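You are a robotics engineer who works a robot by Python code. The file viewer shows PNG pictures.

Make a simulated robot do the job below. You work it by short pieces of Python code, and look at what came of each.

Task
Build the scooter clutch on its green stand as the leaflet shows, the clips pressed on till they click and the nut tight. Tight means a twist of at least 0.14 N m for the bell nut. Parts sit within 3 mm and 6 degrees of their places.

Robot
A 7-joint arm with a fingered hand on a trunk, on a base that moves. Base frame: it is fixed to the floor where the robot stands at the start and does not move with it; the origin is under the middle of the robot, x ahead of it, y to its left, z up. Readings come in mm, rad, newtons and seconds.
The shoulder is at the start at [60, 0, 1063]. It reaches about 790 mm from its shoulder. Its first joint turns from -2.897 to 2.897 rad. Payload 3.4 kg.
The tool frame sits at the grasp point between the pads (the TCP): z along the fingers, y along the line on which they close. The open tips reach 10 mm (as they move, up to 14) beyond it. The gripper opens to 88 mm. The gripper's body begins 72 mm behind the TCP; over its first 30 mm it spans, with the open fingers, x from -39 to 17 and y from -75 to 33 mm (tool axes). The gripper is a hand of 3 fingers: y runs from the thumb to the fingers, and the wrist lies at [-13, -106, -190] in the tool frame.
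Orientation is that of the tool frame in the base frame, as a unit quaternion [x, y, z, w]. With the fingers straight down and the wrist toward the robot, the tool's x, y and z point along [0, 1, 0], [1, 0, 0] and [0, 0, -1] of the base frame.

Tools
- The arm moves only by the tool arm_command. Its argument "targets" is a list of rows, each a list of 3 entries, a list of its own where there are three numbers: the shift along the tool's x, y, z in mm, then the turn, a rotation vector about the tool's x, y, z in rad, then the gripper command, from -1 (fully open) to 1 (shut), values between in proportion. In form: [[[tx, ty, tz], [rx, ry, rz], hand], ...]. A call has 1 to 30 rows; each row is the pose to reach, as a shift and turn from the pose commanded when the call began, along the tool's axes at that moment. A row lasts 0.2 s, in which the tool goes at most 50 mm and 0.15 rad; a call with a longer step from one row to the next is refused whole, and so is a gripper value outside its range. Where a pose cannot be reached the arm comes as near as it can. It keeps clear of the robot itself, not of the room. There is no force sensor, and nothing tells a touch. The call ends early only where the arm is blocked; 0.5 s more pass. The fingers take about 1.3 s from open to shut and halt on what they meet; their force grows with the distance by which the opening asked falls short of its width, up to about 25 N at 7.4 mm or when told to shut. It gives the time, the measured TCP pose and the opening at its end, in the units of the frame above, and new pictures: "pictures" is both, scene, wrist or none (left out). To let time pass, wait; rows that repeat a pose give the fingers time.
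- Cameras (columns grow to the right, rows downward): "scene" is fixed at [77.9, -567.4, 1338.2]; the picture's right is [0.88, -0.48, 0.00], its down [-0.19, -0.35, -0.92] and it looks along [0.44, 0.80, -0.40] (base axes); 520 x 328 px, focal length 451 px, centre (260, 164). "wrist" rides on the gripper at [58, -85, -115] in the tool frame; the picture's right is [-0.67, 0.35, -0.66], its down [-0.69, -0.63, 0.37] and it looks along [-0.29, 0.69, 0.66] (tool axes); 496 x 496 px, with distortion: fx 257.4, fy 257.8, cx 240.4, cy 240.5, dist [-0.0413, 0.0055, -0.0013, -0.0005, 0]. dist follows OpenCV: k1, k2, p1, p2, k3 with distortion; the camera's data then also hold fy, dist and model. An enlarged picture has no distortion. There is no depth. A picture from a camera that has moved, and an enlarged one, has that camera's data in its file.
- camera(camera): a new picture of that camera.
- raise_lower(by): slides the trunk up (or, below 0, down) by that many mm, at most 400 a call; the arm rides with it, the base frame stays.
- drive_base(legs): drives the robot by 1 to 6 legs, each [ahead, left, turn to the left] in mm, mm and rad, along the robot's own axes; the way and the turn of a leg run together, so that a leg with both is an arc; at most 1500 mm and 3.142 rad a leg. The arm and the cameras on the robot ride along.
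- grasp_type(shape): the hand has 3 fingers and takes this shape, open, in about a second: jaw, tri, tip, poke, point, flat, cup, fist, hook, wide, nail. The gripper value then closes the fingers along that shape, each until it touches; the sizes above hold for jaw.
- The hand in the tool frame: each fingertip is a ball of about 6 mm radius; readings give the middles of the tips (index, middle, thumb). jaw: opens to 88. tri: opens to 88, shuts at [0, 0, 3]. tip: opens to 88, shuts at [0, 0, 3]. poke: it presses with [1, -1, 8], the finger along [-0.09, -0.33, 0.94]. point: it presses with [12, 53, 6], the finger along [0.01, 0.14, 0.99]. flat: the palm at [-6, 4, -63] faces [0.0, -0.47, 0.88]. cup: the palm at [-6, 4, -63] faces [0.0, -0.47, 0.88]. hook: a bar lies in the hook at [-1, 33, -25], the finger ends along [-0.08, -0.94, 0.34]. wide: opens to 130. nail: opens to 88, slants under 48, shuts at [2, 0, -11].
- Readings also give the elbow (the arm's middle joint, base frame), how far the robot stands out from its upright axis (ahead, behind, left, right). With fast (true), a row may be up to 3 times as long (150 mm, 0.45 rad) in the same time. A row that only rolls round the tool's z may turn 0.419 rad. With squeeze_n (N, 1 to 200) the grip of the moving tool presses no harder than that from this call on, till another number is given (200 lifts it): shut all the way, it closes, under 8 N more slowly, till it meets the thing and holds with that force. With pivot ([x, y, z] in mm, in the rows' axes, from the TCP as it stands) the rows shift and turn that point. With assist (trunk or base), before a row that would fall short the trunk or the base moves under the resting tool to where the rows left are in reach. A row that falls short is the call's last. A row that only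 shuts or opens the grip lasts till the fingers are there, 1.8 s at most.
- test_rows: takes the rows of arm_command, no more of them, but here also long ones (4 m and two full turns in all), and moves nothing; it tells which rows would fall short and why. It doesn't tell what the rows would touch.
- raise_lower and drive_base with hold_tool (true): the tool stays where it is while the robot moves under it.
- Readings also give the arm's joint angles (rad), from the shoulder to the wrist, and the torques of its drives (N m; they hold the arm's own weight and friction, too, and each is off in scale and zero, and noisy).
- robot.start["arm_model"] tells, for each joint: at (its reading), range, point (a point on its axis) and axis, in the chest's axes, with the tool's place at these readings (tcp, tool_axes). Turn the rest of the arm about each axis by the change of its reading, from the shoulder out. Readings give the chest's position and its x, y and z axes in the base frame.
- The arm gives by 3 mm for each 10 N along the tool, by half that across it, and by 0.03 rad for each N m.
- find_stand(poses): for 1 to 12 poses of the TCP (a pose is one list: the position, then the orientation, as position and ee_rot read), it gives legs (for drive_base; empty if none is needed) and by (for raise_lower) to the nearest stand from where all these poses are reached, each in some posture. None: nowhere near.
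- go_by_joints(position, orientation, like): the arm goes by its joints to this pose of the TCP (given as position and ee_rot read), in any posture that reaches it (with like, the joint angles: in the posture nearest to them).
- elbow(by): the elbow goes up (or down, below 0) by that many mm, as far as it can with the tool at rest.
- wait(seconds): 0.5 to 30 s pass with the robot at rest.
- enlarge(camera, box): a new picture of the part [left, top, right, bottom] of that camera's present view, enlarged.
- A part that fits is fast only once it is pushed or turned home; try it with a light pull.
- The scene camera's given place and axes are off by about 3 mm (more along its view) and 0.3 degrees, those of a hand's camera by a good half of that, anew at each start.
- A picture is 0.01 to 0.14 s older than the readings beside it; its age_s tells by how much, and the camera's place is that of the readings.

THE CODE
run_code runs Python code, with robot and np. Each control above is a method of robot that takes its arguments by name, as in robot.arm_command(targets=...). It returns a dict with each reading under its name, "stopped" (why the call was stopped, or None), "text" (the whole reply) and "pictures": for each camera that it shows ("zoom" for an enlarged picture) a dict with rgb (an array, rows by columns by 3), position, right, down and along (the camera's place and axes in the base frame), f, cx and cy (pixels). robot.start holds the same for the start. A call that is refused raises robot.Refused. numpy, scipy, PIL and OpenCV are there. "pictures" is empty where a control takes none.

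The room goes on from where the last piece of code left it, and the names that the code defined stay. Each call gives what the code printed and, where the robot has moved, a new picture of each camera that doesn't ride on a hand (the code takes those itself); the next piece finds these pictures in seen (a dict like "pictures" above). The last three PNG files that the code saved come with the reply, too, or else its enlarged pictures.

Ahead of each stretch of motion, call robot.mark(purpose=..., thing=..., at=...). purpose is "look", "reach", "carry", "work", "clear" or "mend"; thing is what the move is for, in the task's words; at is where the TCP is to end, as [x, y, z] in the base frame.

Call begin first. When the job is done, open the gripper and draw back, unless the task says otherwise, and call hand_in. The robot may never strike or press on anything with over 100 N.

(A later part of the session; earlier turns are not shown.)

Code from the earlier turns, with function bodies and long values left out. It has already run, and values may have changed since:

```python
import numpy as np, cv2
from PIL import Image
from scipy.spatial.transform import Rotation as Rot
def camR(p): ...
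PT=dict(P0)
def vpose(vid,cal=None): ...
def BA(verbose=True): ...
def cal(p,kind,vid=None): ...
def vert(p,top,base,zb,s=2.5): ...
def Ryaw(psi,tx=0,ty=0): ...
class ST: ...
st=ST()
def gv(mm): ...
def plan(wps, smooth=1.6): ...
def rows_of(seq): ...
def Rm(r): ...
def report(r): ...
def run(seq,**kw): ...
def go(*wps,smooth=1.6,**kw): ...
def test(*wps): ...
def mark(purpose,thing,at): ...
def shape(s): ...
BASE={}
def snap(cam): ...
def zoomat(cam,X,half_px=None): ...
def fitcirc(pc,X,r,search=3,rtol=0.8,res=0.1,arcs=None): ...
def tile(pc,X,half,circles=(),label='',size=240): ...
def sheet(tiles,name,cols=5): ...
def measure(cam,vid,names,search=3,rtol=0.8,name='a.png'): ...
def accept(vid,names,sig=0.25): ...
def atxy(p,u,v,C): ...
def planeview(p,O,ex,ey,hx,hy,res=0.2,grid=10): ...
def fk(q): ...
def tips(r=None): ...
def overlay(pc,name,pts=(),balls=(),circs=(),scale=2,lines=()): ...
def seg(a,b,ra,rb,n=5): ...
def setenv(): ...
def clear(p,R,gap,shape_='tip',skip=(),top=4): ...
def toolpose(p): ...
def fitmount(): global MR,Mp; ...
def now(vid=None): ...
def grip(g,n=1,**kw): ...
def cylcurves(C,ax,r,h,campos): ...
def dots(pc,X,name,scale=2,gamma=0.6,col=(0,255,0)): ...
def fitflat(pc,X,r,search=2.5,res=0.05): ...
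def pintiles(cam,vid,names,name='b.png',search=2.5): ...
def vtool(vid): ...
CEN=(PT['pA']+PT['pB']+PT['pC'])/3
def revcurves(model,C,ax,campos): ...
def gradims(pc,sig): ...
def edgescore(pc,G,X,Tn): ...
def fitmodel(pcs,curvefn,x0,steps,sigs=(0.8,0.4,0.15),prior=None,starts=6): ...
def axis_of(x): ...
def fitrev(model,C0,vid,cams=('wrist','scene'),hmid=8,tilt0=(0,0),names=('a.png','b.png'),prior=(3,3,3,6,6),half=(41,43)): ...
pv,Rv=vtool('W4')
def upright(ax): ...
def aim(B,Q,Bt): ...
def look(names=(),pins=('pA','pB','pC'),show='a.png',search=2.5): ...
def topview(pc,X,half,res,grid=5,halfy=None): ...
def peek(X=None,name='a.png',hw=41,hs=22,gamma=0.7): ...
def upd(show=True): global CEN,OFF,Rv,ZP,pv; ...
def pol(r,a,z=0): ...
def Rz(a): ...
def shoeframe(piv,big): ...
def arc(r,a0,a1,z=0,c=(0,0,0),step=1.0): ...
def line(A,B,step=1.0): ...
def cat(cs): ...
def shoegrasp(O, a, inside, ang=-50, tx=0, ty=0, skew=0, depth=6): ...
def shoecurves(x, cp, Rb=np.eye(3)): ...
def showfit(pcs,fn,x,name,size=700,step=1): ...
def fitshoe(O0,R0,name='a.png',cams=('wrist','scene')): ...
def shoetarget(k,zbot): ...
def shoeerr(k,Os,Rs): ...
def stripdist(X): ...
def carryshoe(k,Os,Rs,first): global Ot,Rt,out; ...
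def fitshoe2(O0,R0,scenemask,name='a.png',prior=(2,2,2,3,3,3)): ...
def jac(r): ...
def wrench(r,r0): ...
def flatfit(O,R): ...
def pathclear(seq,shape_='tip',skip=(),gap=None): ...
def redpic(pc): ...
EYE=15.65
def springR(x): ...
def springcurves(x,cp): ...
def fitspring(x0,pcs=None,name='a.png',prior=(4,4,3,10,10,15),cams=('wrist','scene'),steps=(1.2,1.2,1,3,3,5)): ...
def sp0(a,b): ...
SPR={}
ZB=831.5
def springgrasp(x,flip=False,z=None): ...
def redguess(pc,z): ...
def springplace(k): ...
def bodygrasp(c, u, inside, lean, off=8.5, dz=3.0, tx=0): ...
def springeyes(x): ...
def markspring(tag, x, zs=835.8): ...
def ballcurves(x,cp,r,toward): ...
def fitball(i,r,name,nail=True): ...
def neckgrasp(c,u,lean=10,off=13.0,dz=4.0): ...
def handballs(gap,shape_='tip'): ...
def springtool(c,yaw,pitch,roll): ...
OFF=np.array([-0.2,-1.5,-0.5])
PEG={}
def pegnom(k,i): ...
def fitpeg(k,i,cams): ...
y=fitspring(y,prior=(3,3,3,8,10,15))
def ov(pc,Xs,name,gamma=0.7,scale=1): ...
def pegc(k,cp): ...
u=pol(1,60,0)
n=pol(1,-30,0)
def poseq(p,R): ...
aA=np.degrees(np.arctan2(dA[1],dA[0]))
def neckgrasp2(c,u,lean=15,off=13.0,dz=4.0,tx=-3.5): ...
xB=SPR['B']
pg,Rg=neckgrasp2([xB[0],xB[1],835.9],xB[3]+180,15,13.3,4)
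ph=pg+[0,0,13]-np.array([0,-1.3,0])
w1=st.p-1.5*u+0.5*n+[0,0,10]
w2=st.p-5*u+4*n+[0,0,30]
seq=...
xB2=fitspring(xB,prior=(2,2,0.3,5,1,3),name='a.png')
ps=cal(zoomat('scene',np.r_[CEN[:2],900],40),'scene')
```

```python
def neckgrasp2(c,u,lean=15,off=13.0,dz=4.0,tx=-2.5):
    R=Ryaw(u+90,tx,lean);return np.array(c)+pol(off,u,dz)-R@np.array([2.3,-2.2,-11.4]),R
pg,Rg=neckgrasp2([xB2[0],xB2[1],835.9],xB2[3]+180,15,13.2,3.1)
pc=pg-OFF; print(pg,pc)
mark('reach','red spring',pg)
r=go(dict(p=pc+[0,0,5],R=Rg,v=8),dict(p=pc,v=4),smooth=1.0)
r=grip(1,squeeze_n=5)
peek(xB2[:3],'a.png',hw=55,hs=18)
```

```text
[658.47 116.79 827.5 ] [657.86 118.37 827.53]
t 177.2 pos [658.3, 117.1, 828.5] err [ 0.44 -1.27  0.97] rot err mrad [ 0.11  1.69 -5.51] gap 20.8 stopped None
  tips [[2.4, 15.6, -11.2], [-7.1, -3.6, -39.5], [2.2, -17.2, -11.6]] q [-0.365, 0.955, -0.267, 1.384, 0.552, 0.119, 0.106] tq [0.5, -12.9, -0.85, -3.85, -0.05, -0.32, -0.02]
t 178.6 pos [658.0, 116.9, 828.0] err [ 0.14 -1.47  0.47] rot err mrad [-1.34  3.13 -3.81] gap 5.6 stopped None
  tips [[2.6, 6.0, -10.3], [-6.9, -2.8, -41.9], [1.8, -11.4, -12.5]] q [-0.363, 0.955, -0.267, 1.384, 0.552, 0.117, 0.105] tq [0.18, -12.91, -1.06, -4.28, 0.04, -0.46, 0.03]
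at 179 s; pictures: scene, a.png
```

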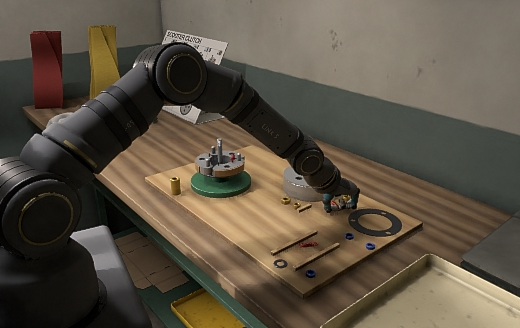

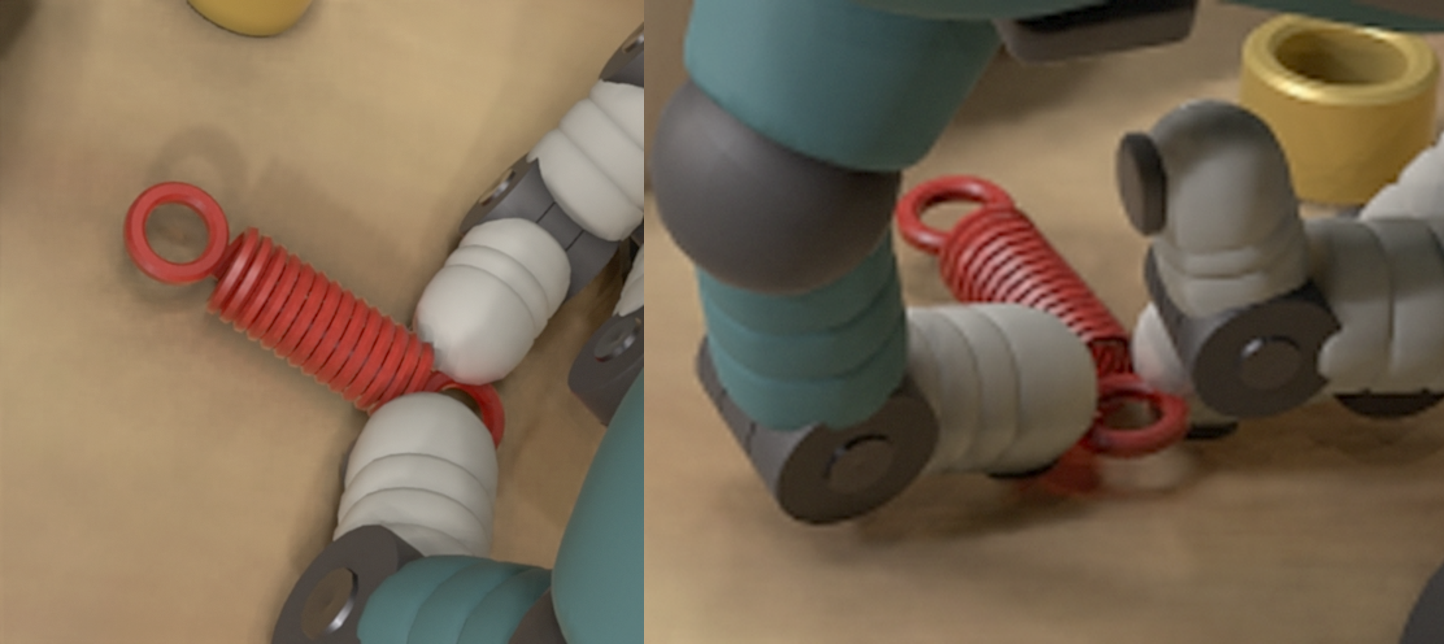

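```python
mark('carry','red spring',st.p+[0,0,16])
r=run([(st.p+[0,0,8],st.R,1),(st.p+[0,0,16],st.R,1)],squeeze_n=5)
look(['sp2','sp3','bellh4','sp1'],pins=(),show=None);accept(st.vid,['sp2','sp3','bellh4','sp1'],0.3);BA(False);upd()
x0=xB2+[-1,0,19,0,-10,-10]
xh=fitspring(x0,prior=(4,4,4,10,15,20),name='a.png')
peek(xh[:3],'b.png',hw=55,hs=18)
```

```text
t 179.4 pos [659.4, 116.2, 842.2] err [ 1.54 -2.17 -1.33] rot err mrad [-0.    1.33 -2.73] gap 3.4 stopped None
  tips [[2.1, 5.1, -10.7], [-6.4, -3.3, -44.8], [1.8, -11.4, -12.5]] q [-0.384, 0.923, -0.295, 1.391, 0.548, 0.148, 0.119] tq [0.3, -13.62, -1.27, -4.35, -0.03, -0.43, 0.01]
W39 {'sp2': [-0.1, -0.2], 'sp3': [-0.1, -0.2], 'bellh4': [-0.1, -0.1], 'sp1': [-0.1, -0.4]}
OFF [ 0.94 -1.28 -0.9 ] rot [-1.69  2.51 -1.43] CEN [477.98 359.43 917.94]
spring [658.64 130.62 850.66  77.7   -5.24 -23.63] score 0.339
at 179 s; pictures: scene, a.png, b.png
```

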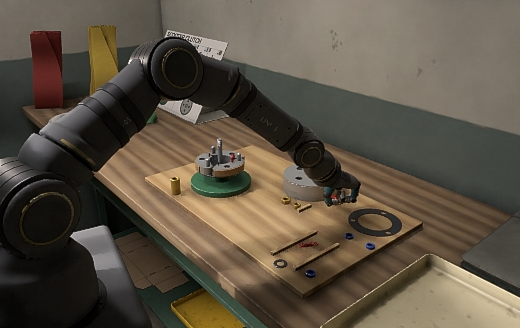

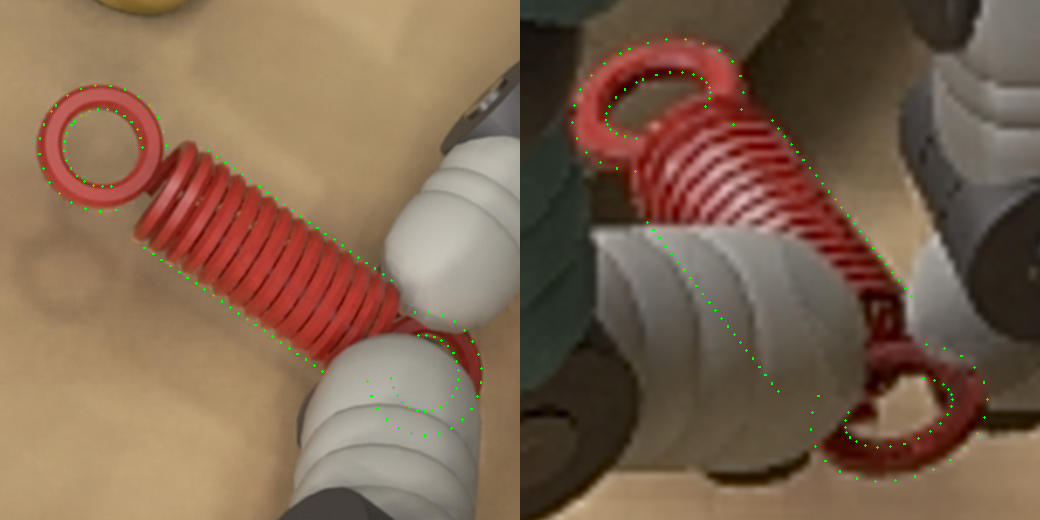

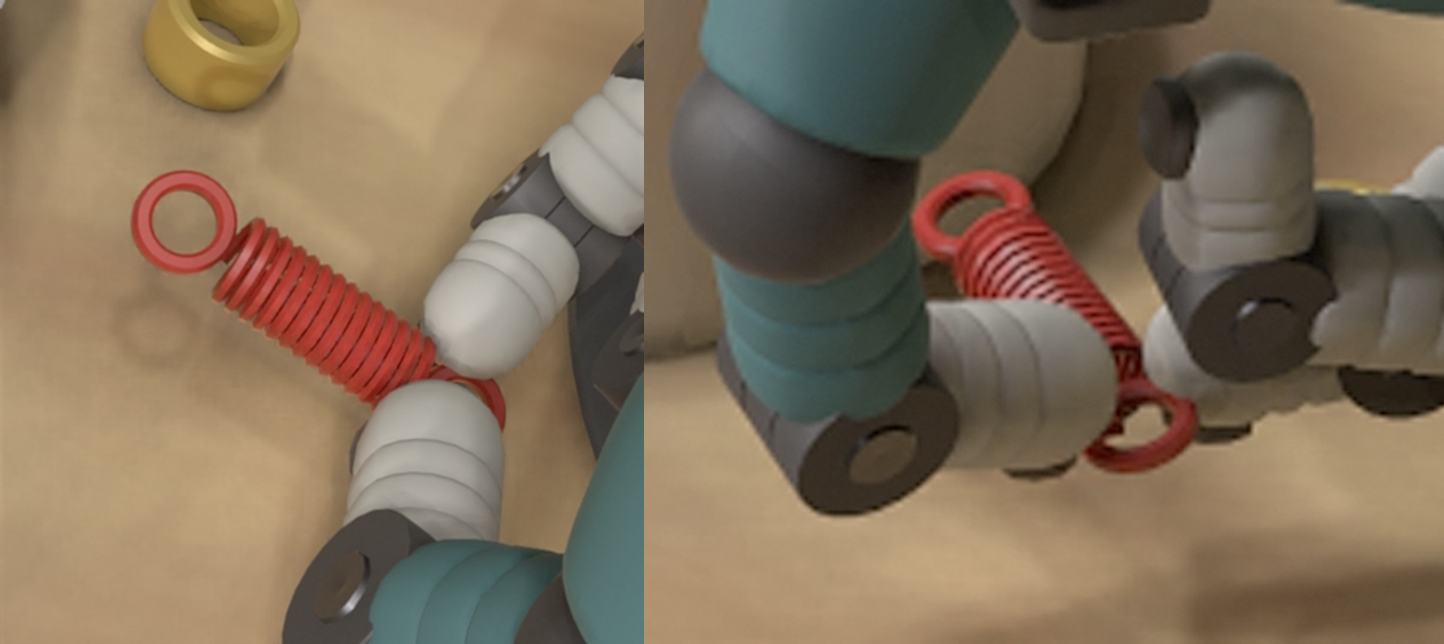

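```python
def rel(x,p,R): return R.T@(np.array(x[:3])-p), R.T@springR(x)
pA_,RA_=vtool('W37'); relA=rel(y,pA_,RA_); relB=rel(xh,pv,Rv)
F=np.diag([1,-1,-1.])
for c,Q in(relA,relB): print(c,np.degrees(Rot.from_matrix(F@Q).as_euler('ZYX')),c-Q[:,0]*EYE,c+Q[:,0]*EYE)
def toolfor(relx,c,yaw,pitch,roll):
    Rs=springR([0,0,0,yaw,pitch,roll]);R=Rs@relx[1].T;return np.array(c)-R@relx[0],R
cA=(PEG['B',2]+PEG['A',1])/2
for rl in(relA,relB):
  for pitch in(0,-4):
    for roll in(-10,-18,-25):
        p,R=toolfor(rl,cA+[0,0,7],aA+180,pitch,roll)
        print(pitch,roll,np.round(p,1),'psi %.1f yz %.1f xz %.1f'%(np.degrees(np.arctan2(R[1,1],R[0,1])),np.degrees(np.arcsin(R[2,1])),np.degrees(np.arcsin(R[2,0]))),clear(p,R,2,'nail',top=3),clear(p,R,11,'nail',top=1))
```

```text
[15.09 -2.9  -4.06] [  1.62  11.34 -13.2 ] [-0.25 -2.46 -7.14] [30.43 -3.33 -0.98]
[14.7  -3.28 -4.56] [  2.34   9.53 -20.67] [-0.72 -2.65 -7.15] [30.12 -3.91 -1.96]
0 -10 [461.2 333.1 899.2] psi 30.7 yz -3.5 xz 11.2 [(1.1, 'index', 'shaft'), (5.4, 'thumb', 'pA'), (9.6, 'palm', 'shaft')] [(0.7, 'index', 'shaft')]
0 -18 [462.  333.6 899.5] psi 30.7 yz 4.5 xz 11.4 [(1.2, 'index', 'shaft'), (5.8, 'thumb', 'pA'), (13.9, 'palm', 'shaft')] [(0.8, 'index', 'shaft')]
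0 -25 [462.6 334.  899.9] psi 30.7 yz 11.5 xz 11.4 [(1.5, 'index', 'shaft'), (5.9, 'thumb', 'pA'), (16.1, 'index', 'pa')] [(1.1, 'index', 'shaft')]
-4 -10 [460.9 333.5 898.2] psi 30.9 yz -3.6 xz 15.2 [(1.9, 'index', 'shaft'), (5.8, 'thumb', 'pA'), (11.9, 'palm', 'shaft')] [(1.3, 'index', 'shaft')]
-4 -18 [461.7 334.  898.6] psi 30.4 yz 4.4 xz 15.4 [(2.3, 'index', 'shaft'), (6.1, 'thumb', 'pA'), (14.8, 'index', 'pa')] [(1.6, 'index', 'shaft')]
-4 -25 [462.4 334.4 899. ] psi 29.8 yz 11.3 xz 15.4 [(3.0, 'index', 'shaft'), (6.0, 'thumb', 'pA'), (15.2, 'index', 'pa')] [(2.1, 'index', 'shaft')]
0 -10 [460.4 332.8 898.9] psi 29.9 yz -11.0 xz 8.9 [(0.6, 'index', 'shaft'), (3.9, 'thumb', 'pA'), (6.0, 'palm', 'shaft')] [(0.4, 'index', 'shaft')]
0 -18 [461.3 333.4 899.2] psi 30.0 yz -3.1 xz 9.4 [(0.5, 'index', 'shaft'), (4.5, 'thumb', 'pA'), (8.5, 'palm', 'shaft')] [(0.3, 'index', 'shaft')]
0 -25 [462.  333.8 899.5] psi 30.0 yz 3.9 xz 9.7 [(0.6, 'index', 'shaft'), (4.8, 'thumb', 'pA'), (12.4, 'palm', 'shaft')] [(0.4, 'index', 'shaft')]
-4 -10 [460.1 333.3 898. ] psi 30.7 yz -11.2 xz 12.9 [(0.9, 'index', 'shaft'), (4.5, 'thumb', 'pA'), (8.5, 'palm', 'shaft')] [(0.6, 'index', 'shaft')]
-4 -18 [461.  333.8 898.2] psi 30.2 yz -3.2 xz 13.4 [(1.4, 'index', 'shaft'), (4.9, 'thumb', 'pA'), (10.6, 'palm', 'shaft')] [(0.9, 'index', 'shaft')]
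-4 -25 [461.7 334.3 898.6] psi 29.7 yz 3.8 xz 13.7 [(1.7, 'index', 'shaft'), (5.1, 'thumb', 'pA'), (14.2, 'palm', 'shaft')] [(1.2, 'index', 'shaft')]
at 179 s; pictures: none, as the robot has not moved
```

```python
pH,RH=toolfor(relA,cA+[0,0,14.5],aA+180,-1,-7)
ua=pol(1,aA,0)
OFFg=np.array([0.2,-1.7,-0.9]); pHc=pH-OFFg+1.0*ua
seq=plan([dict(p=st.p+[-8,6,35],v=22),dict(p=pHc+70*ua+[10,0,30],R=RH,v=45),dict(p=pHc+12*ua+[0,0,14],v=28),dict(p=pHc+2*ua+[0,0,4],v=10),dict(p=pHc,v=5)])
OFF=OFFg; print(len(seq),pathclear(seq,'nail',gap=2)); print(robot.test_rows(targets=rows_of(seq))['text'])
mark('carry','red spring',pH)
r=run(seq,squeeze_n=5)
look([],show='a.png')
peek(cA+[0,0,10],'b.png',hw=60,hs=22)
```

```text
14 [(2.3, 'index', 'shaft', 13), (3.0, 'index', 'shaft', 12), (6.7, 'index', 'shaft', 11)]
every row is in reach
fingertips at the last pose, as now bent (base frame): [[466.0, 336.0, 917.0], [471.0, 319.0, 949.0], [453.0, 327.0, 920.0]]
t 182.6 pos [460.7, 332.5, 906.2] err [-0.4  -1.32 -1.02] rot err mrad [ 1.05  1.6  -0.69] gap 1.4 stopped None
  tips [[2.7, 5.1, -10.2], [-7.7, -2.5, -45.4], [1.4, -11.0, -10.8]] q [-0.6, 0.557, -0.003, 1.686, 0.396, 0.375, -0.187] tq [0.43, -10.69, 0.42, -5.02, 0.17, -0.33, 0.0]
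W40 {'pA': [-0.3, -0.4], 'pB': [1.9, 1.6], 'pC': [-0.5, -0.5]}
at 183 s; pictures: scene, a.png, b.png
```

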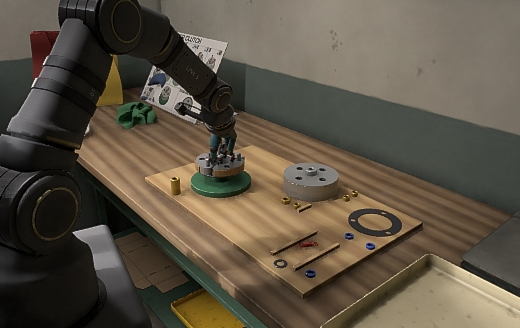

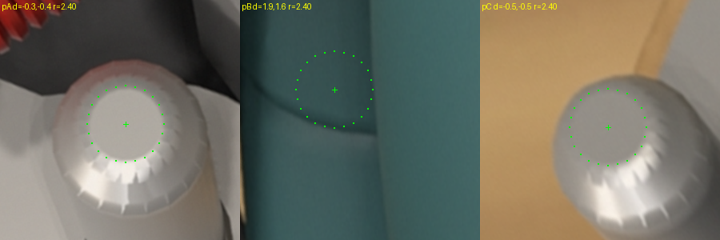

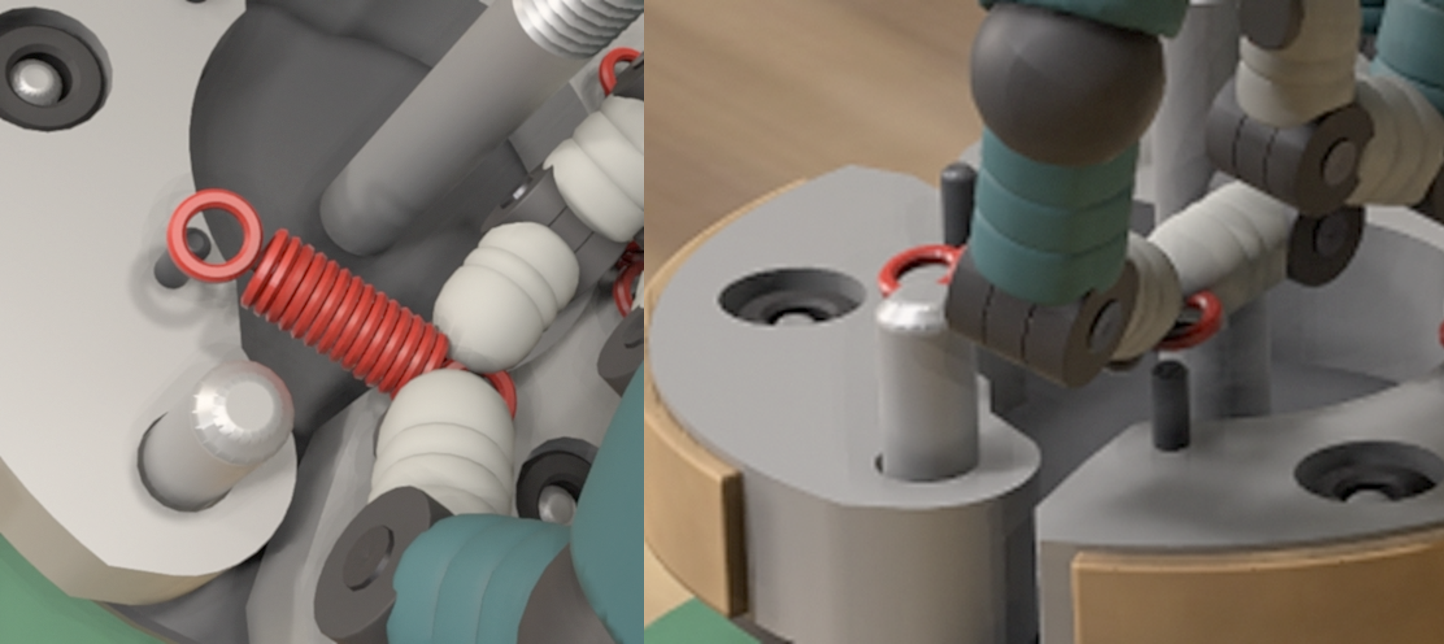

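```python
accept(st.vid,['pA','pC'],0.2);BA(False);upd()
def relx(rl,p,R):
    Rs=R@rl[1];e=np.degrees(Rot.from_matrix(Rs).as_euler('ZYX'));return np.r_[p+R@rl[0],e]
x0=relx(relA,pv,Rv);print(x0)
xh=fitspring(x0,prior=(2,2,2,5,6,12),name='tmp.png',steps=(.6,.6,.6,2,2,4))
def showspring(x,pegs,name='a.png'):
    ps=cal(zoomat('scene',np.array(x[:3]),14),'scene'); pw=cal(zoomat('wrist',np.array(x[:3]),45),'wrist',st.vid);ims=[]
    for pc,sc in((pw,1.32),(ps,2)):
        cp=np.array(pc['position']);ims.append(ov(pc,[(springcurves(np.array(x),cp)[0][::2],(0,255,0))]+[(pegc(k,cp)[::2],(255,255,0)) for k in pegs],None,scale=sc))
    im=Image.new('RGB',(ims[0].width+800,656));im.paste(ims[0],(0,0));im.paste(ims[1].crop((120,0,920,656)),(ims[0].width,0));im.save(name)
    f,nr=springeyes(x);print('far',f-PEG[pegs[0]],'near',nr-PEG[pegs[1]])
showspring(xh,[('A',1),('B',2)])
```

```text
OFF [ 0.79 -1.07 -1.48] rot [4.44 2.05 0.83] CEN [477.97 359.42 917.96]
[453.02 343.59 913.24 122.32  -1.28  -7.04]
spring [452.17 342.72 913.65 123.23   0.04 -10.9 ] score 0.222
far [ 0.11 -1.34 14.38] near [ 0.46 -0.91 14.4 ]
at 183 s; pictures: tmp.png, a.png
```

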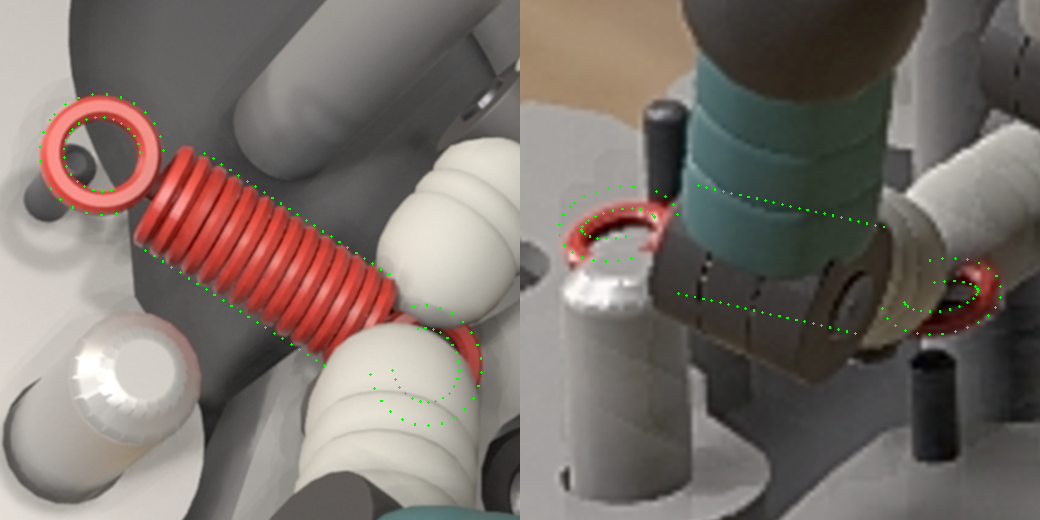

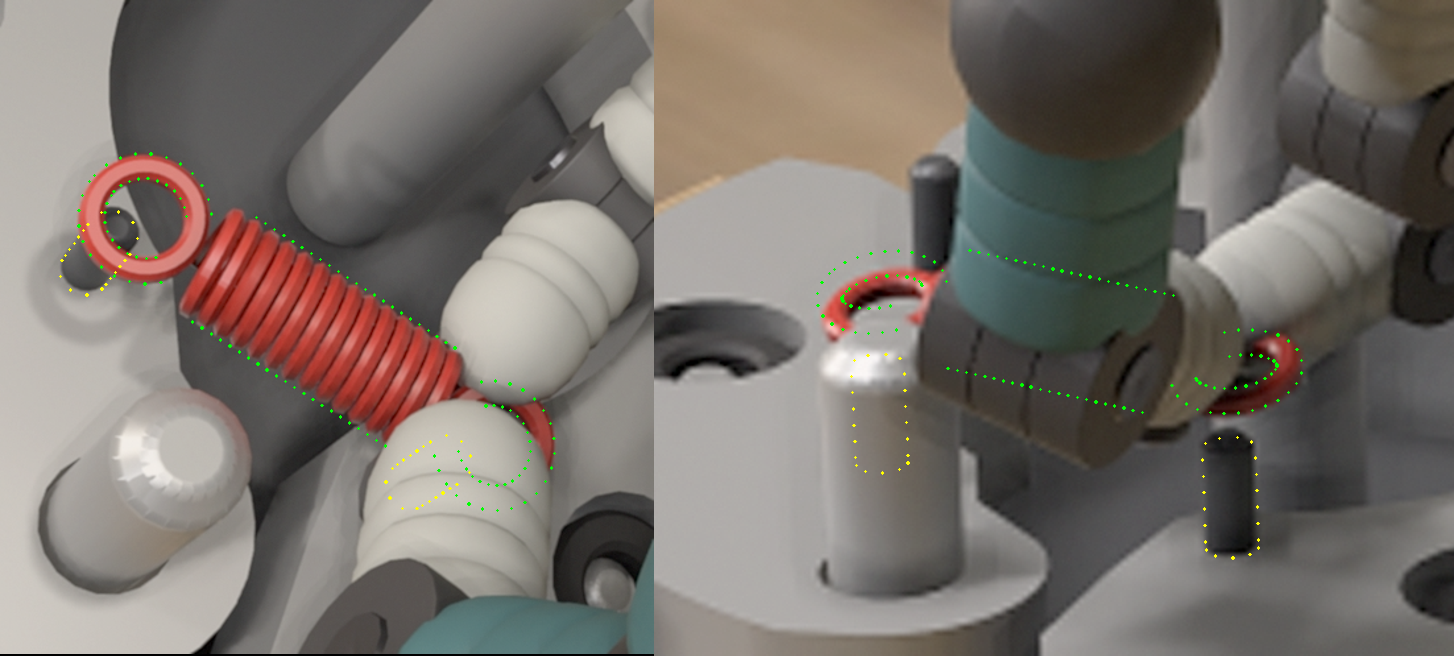

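```python
def slide(x,dfar,dnear,roll=None):
    cp=np.array(cal(BASE['wrist'],'wrist',st.vid)['position']);E=[]
    for X,d in zip(springeyes(x),(dfar,dnear)):
        w=(X-cp);w/=abs(w[2]);E.append(X+w*d)
    v=E[0]-E[1];print('len',np.linalg.norm(v),'ray',w)
    return np.r_[(E[0]+E[1])/2,np.degrees(np.arctan2(v[1],v[0])),-np.degrees(np.arcsin(v[2]/np.linalg.norm(v))),x[5] if roll is None else roll]
xs=slide(xh,1.6,0.6,-13);print(xs)
showspring(xs,[('A',1),('B',2)])
```

```text
len 31.435133337401126 ray [ 0.6   0.04 -1.  ]
[452.72 342.94 912.55 122.27   1.87 -13.  ]
far [ 0.89 -0.99 12.78] near [ 0.79 -0.83 13.8 ]
at 183 s; pictures: a.png
```

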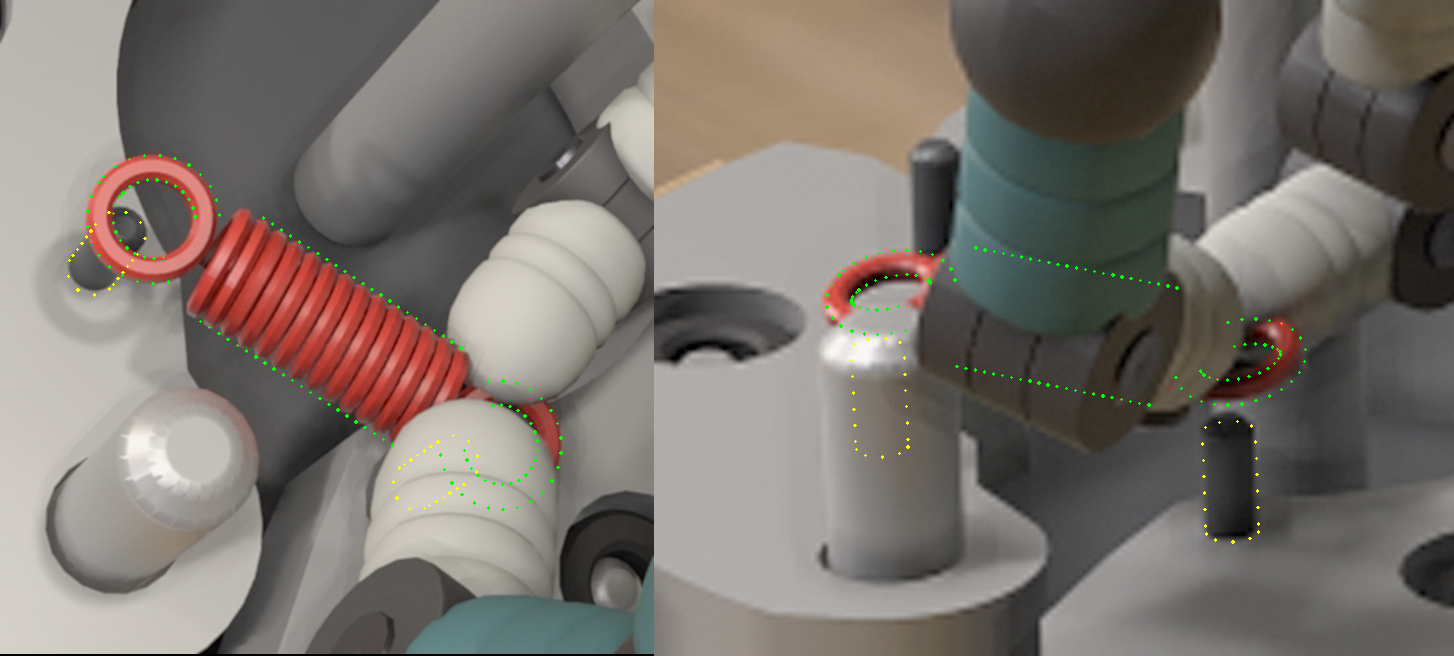

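```python
p1=st.p+[-0.7,0.9,-1.5]; p2=p1+[0,0,-5.8]
print(clear(p2+OFF,st.R,2,'nail',top=3))
mark('carry','red spring',p2+OFF)
r=go(dict(p=p1,v=2),dict(p=p2,v=2.5),smooth=1.0,squeeze_n=5)
peek(cA+[0,0,7],'a.png',hw=55,hs=18)
```

```text
[(0.8, 'index', 'shaft'), (4.7, 'thumb', 'pA'), (8.6, 'palm', 'shaft')]
t 184.1 pos [460.5, 333.2, 899.1] err [ 0.1  -1.52 -0.82] rot err mrad [ 1.05  1.6  -0.69] gap 1.4 stopped None
  tips [[2.7, 5.1, -10.2], [-7.7, -2.5, -45.4], [1.4, -11.0, -10.8]] q [-0.595, 0.569, 0.007, 1.691, 0.401, 0.354, -0.194] tq [0.43, -10.64, 0.55, -4.51, 0.15, -0.38, 0.01]
at 184 s; pictures: scene, a.png
```

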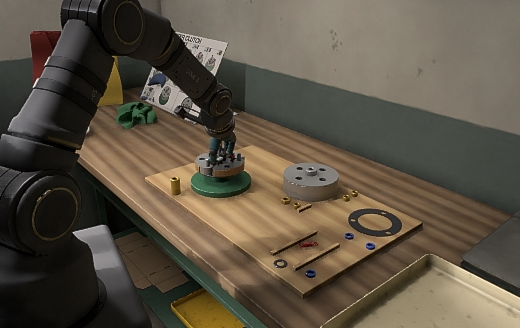

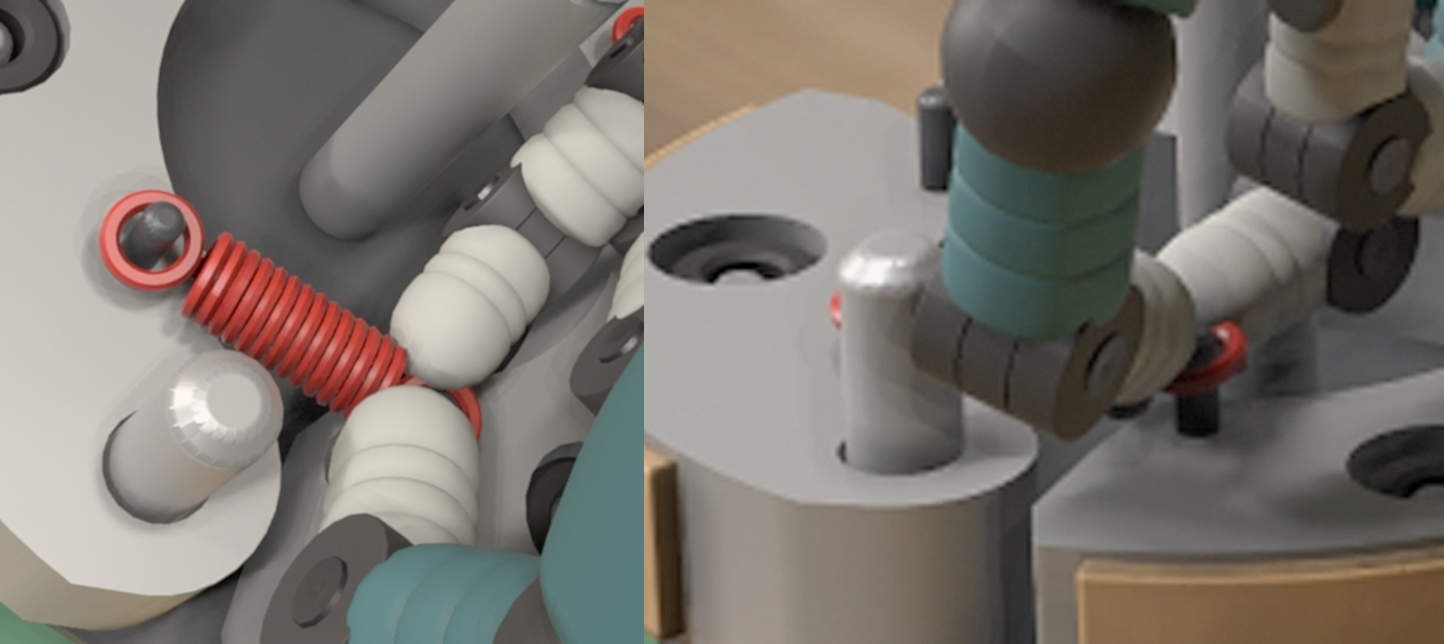

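```python
p2=st.p+0.8*ua+[0,0,-0.4]
mark('clear','red spring',p2+OFF)
r=run([(st.p+[0,0,-0.4],st.R,0.86),(p2,st.R,gv(15)),(p2,st.R,gv(15))],squeeze_n=5)
peek(cA+[0,0,7],'a.png',hw=55,hs=18)
```

```text
t 185.6 pos [459.8, 334.2, 898.3] err [-1.03  0.16 -1.22] rot err mrad [ 1.05  1.6  -0.69] gap 15.7 stopped None
  tips [[2.1, 13.0, -10.2], [-7.4, -2.6, -40.4], [2.3, -14.5, -11.1]] q [-0.592, 0.569, 0.009, 1.693, 0.401, 0.354, -0.197] tq [0.44, -11.45, 0.46, -4.73, 0.12, -0.24, 0.02]
at 186 s; pictures: scene, a.png
```

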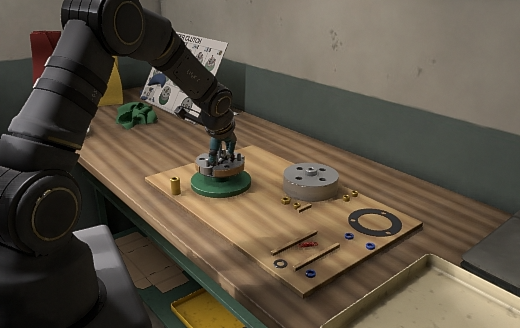

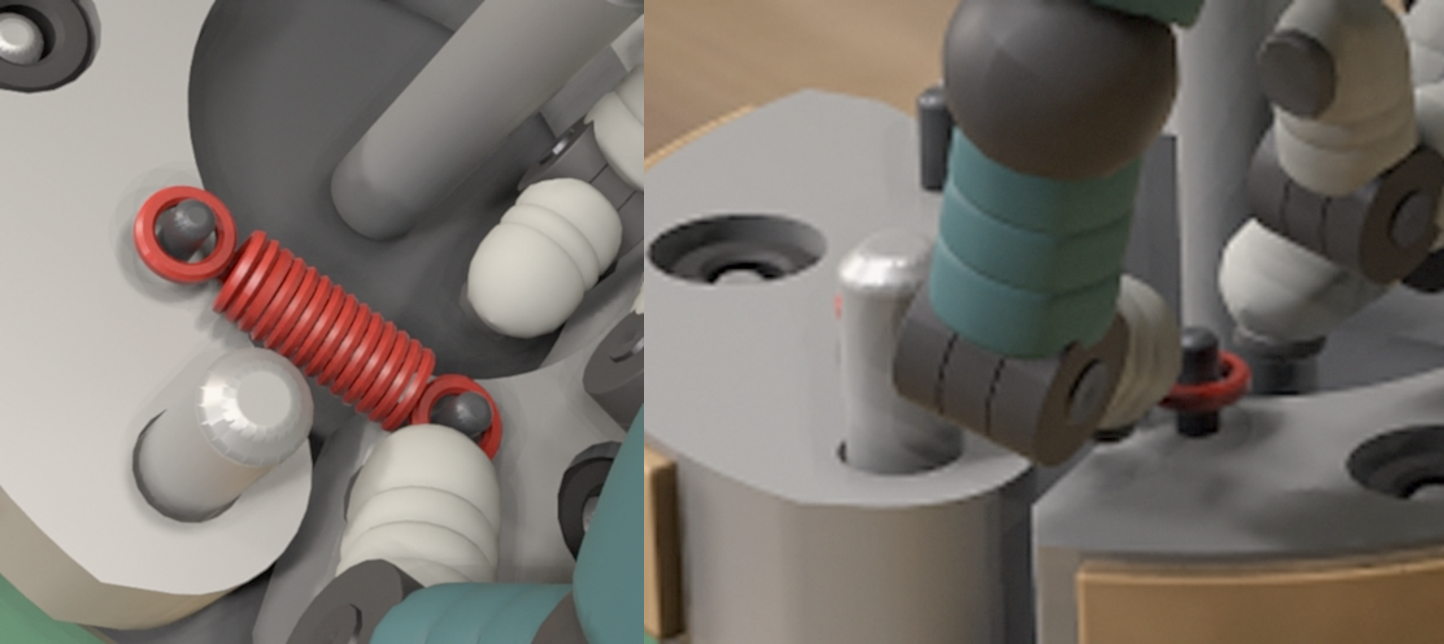

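```python
def stripd(X):
    out=[]
    for s_ in('s1','s2'):
        A=(PT[s_+'a']+PT[s_+'b'])/2;B=(PT[s_+'c']+PT[s_+'d'])/2;u=(B-A)[:2];L=np.linalg.norm(u);u/=L;d=(X-A)[:2]
        dx=max(0,-d@u,d@u-L);dy=abs(u[0]*d[1]-u[1]*d[0])-3.4;dz=X[2]-839.2
        out.append(np.sqrt(dx*dx+max(dy,0)**2+max(dz,0)**2) if (dx>0 or dy>0 or dz>0) else max(dy,dz))
    return min(out)
def stripclear(p,R,gap,shape_='nail'):
    B=handballs(gap,shape_);out={}
    if shape_=='nail':
        h=gap/2+6;t=-h-1;i=h-1
        B['tk']=[(np.array([x,t-17+6.5*np.cos(a),-12.5+6.5*np.sin(a)]),0.) for x in(-6.5,10.5) for a in np.linspace(0,6.28,13)]
        B['ik']=[(np.array([x,i+14+6.2*np.cos(a),-11.5+6.2*np.sin(a)]),0.) for x in(-3,9.5) for a in np.linspace(0,6.28,13)]
    return {k:round(float(min(stripd(p+R@b)-r for b,r in bs)),1) for k,bs in B.items() if k!='palm'}
xC=SPR['C'];p,R=neckgrasp2([xC[0],xC[1],835.9],xC[3],11,13.2,3.1);print('direct',stripclear(p,R,21),stripclear(p,R,14))
def pushpose(xC,phi,psi,back=0,up=0.5):
    O=np.r_[xC[:2],0]-pol(3,xC[3],0);P=O+pol(16.4,phi,0)+pol(9.3+back,phi+90,ZB+7.6+up);R=Ryaw(psi,-1.5,11)
    return P-R@np.array([2.4,15.6,-11.2]),R
for phi,psi,back in((-17,32,3),(-17,32,0),(-30,29,0),(-45,24,0),(-60,19,0),(-75,15,0)):
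    p,R=pushpose(xC,phi,psi,back);T=p+R@np.array([2.2,-17.2,-11.6]);O=np.r_[xC[:2],0]-pol(3,xC[3],0)
    print(phi,psi,np.round(p,1),stripclear(p,R,21),'thumb in spring frame',(Rz(phi).T@(T-O))[:2]-[3,0],'far eye',round(stripd(O-pol(12.65,phi,-836))-4.85,1))
```

```text
direct {'thumb': -7.6, 'index': -5.3, 'middle': 8.3, 'flange': 68.8, 'cam': 96.0, 'tk': -2.5, 'ik': -3.2} {'thumb': -7.1, 'index': -4.6, 'middle': 8.3, 'flange': 68.8, 'cam': 96.0, 'tk': -2.6, 'ik': -3.3}
-17 32 [518.9  31.6 827.7] {'thumb': 10.5, 'index': 3.1, 'middle': 15.2, 'flange': 65.5, 'cam': 97.9, 'tk': 9.5, 'ik': 1.0} thumb in spring frame [ -7.97 -12.58] far eye 7.2
-17 32 [518.1  28.7 827.7] {'thumb': 7.8, 'index': 5.7, 'middle': 13.0, 'flange': 65.9, 'cam': 98.7, 'tk': 7.0, 'ik': 3.7} thumb in spring frame [ -7.97 -15.58] far eye 7.2
-30 29 [518.1  25.2 827.7] {'thumb': 6.1, 'index': 10.6, 'middle': 10.0, 'flange': 66.1, 'cam': 98.4, 'tk': 5.4, 'ik': 8.8} thumb in spring frame [ -3.33 -18.91] far eye 4.9
-45 24 [516.8  21.5 827.7] {'thumb': 5.7, 'index': 16.2, 'middle': 7.5, 'flange': 66.0, 'cam': 97.9, 'tk': 5.2, 'ik': 14.9} thumb in spring frame [  1.82 -21.39] far eye 2.7
-60 19 [514.4  18.2 827.7] {'thumb': 6.0, 'index': 16.6, 'middle': 5.7, 'flange': 65.6, 'cam': 97.6, 'tk': 5.7, 'ik': 18.1} thumb in spring frame [  7.33 -22.93] far eye 1.2
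-75 15 [511.   15.3 827.7] {'thumb': 6.3, 'index': 13.5, 'middle': 3.9, 'flange': 65.4, 'cam': 97.8, 'tk': 6.3, 'ik': 14.3} thumb in spring frame [ 13.59 -23.5 ] far eye 0.6
at 186 s; pictures: none, as the robot has not moved
```

```python
p0,R0=pushpose(xC,xC[3],32,2.5)
ph=p0+[0,0,14]-np.array([0.4,-1.4,0])
seq=plan([dict(p=st.p+0.7*ua+[0,0,9],v=8),dict(p=st.p+8*ua+[0,0,28],v=18),dict(p=st.p+60*ua+[-5,-10,38],g=gv(21),v=40),dict(p=ph+[0,25,55],R=R0,v=48),dict(p=ph+[0,0,16],v=32),dict(p=ph,v=13)])
print(len(seq),pathclear(seq,'nail'));print(robot.test_rows(targets=rows_of(seq))['text'])
mark('reach','red spring',ph)
r=run(seq)
look(['clip1','clip2','clip3','washer','sp1','nut','ringh1'],pins=(),show='a.png')
peek(xC[:3],'b.png',hw=80,hs=35)
```

```text
13 [(1.1, 'index', 'shaft', 0), (2.9, 'index', 'shaft', 1), (12.7, 'index', 'shaft', 2)]
every row is in reach
fingertips at the last pose, as now bent (base frame): [[530.0, 38.0, 852.0], [523.0, 17.0, 879.0], [506.0, 23.0, 852.0]]
t 189.3 pos [518.9, 31.7, 840.4] err [ 0.52 -0.87 -1.35] rot err mrad [-4.75 -0.63 -1.19] gap 20.2 stopped None
  tips [[3.0, 17.2, -10.8], [-7.6, -3.2, -40.3], [1.2, -17.3, -10.9]] q [0.475, 0.672, 0.351, 1.861, 0.991, 0.44, -1.602] tq [-0.25, -9.95, 1.84, -3.99, 0.21, 0.1, 0.09]
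W41 {'clip2': [1.7, 2.0], 'clip3': [1.0, -0.9], 'washer': [0.6, -0.2], 'sp1': [1.5, 0.9], 'nut': [1.8, 1.2], 'ringh1': [-0.2, 1.2]}
at 189 s; pictures: scene, a.png, b.png
```

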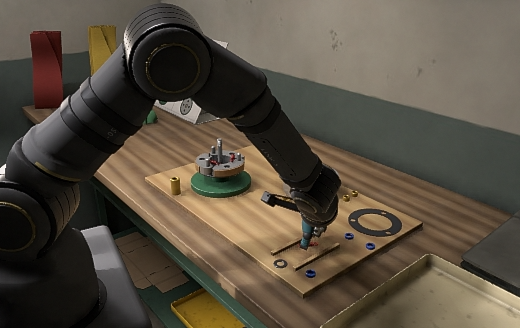

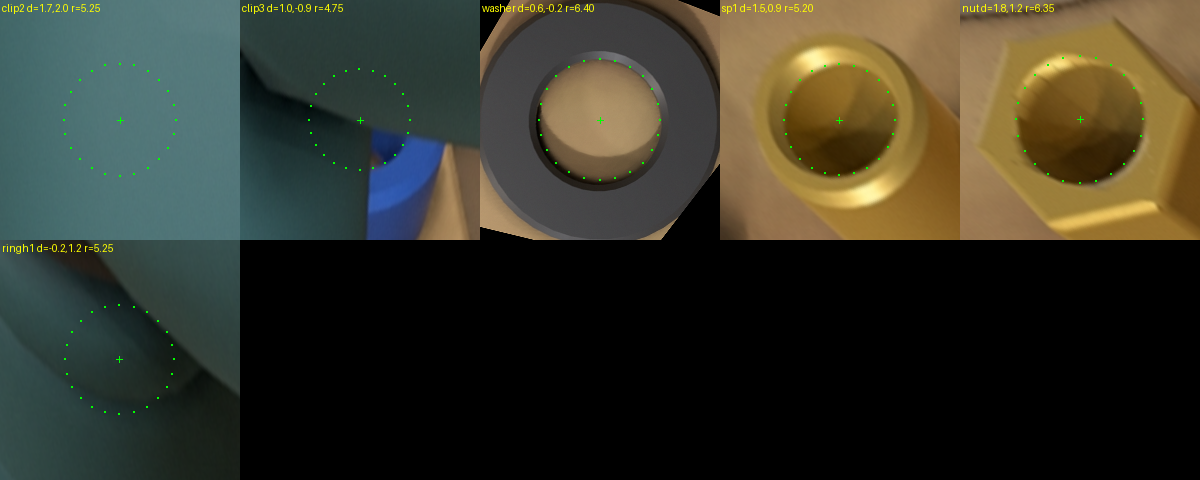

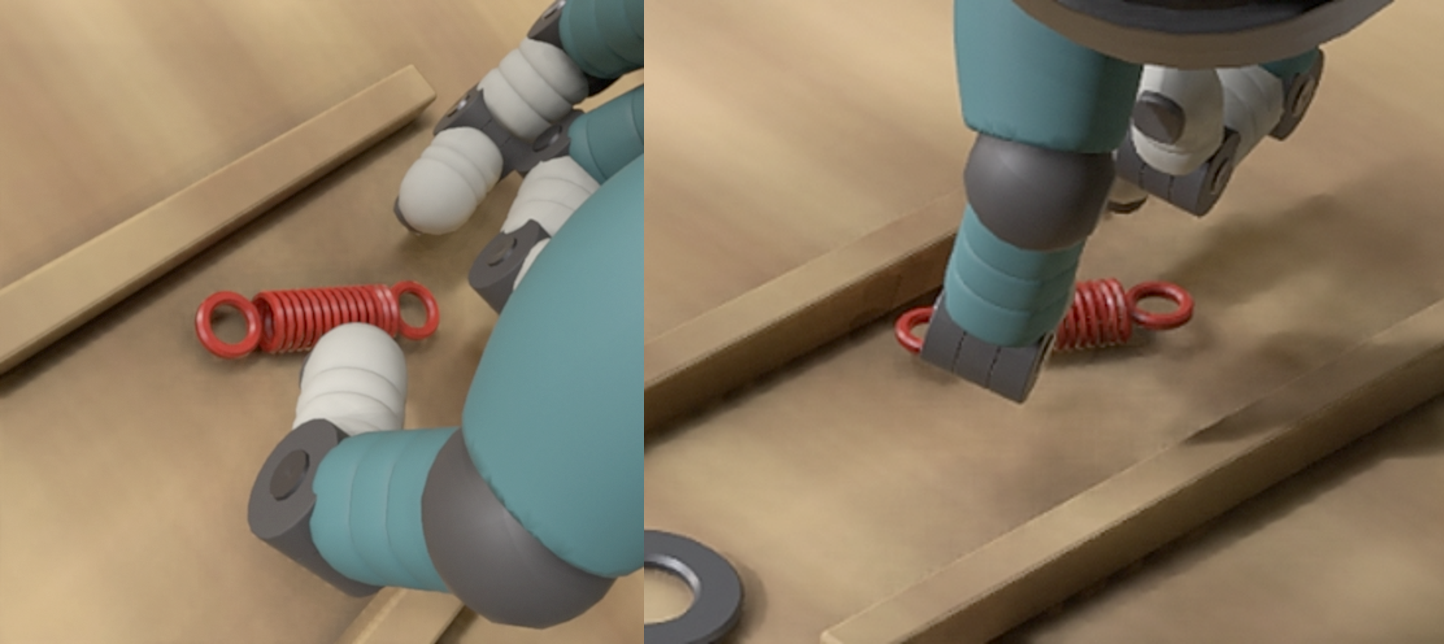

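```python
accept(st.vid,['washer'],0.4);accept(st.vid,['sp1','nut'],0.6);BA(False);upd()
xC2=fitspring(xC,prior=(2,2,0.3,5,1,3),name='a.png')
pw=cal(zoomat('wrist',xC[:3],90),'wrist',st.vid)
L=[np.linspace(PT[s+a],PT[s+b],40) for s in('s1','s2') for a,b in(('a','d'),('b','c'))]
T=[pv+Rv@np.array(t) for t in st.last['fingertips']]
ov(pw,[(np.vstack(L),(0,255,0)),(np.array(T),(255,0,255))],'b.png',scale=2);print(T)
```

```text
OFF [ 0.37 -1.87 -0.98] rot [-2.02 -0.88 -0.58] CEN [477.97 359.42 917.94]
spring [515.39  31.92 836.01 -17.13   0.08   1.04] score 0.330
[array([532.64,  40.39, 852.38]), array([523.15,  15.69, 878.81]), array([504.28,  20.68, 851.25])]
at 189 s; pictures: a.png, b.png
```

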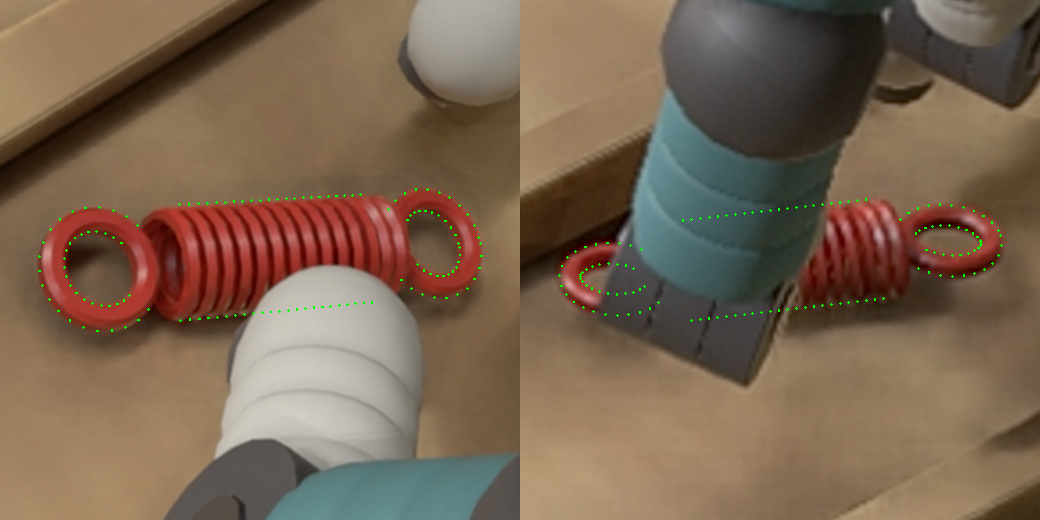

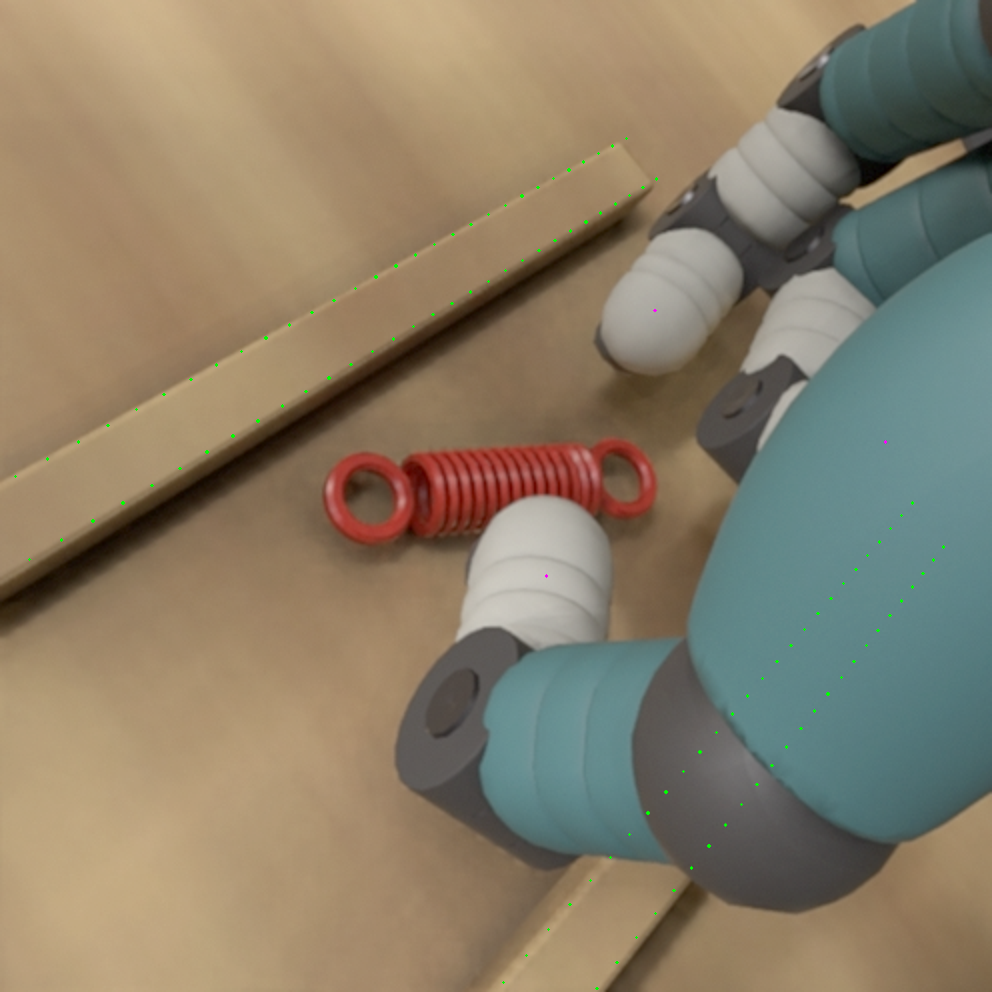

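```python
W=[]
p,R=pushpose(xC2,xC2[3],31,2.0);W+=[dict(p=p-OFF+[0,0,5],R=R,v=8),dict(p=p-OFF,R=R,v=4)]
for phi,psi in((-19,31),(-30,29),(-45,24),(-60,19),(-71,17)):
    p,R=pushpose(xC2,phi,psi,0);W.append(dict(p=p-OFF,R=R,v=3.5))
mark('work','red spring',p)
r=go(*W,smooth=1.0)
look(['washer','sp1','nut'],pins=(),show=None);accept(st.vid,['washer'],0.4);accept(st.vid,['sp1','nut'],0.6);BA(False);upd()
peek(xC[:3],'b.png',hw=70,hs=30)
```

```text
t 191.4 pos [510.5, 17.6, 827.6] err [-1.21  0.05 -1.12] rot err mrad [-4.33  2.28  3.05] gap 20.2 stopped None
  tips [[3.0, 17.2, -10.8], [-7.6, -3.2, -40.3], [1.2, -17.3, -10.9]] q [0.649, 0.682, 0.534, 1.997, 1.325, 0.173, -1.819] tq [0.33, -9.04, 2.6, -3.03, 0.13, 0.19, 0.06]
W42 {'washer': [-1.4, 0.4], 'sp1': [-2.5, -1.4], 'nut': [-2.2, -1.6]}
OFF [-0.36 -0.61 -0.81] rot [-2.58  2.61  2.85] CEN [477.97 359.43 917.96]
at 191 s; pictures: scene, b.png
```

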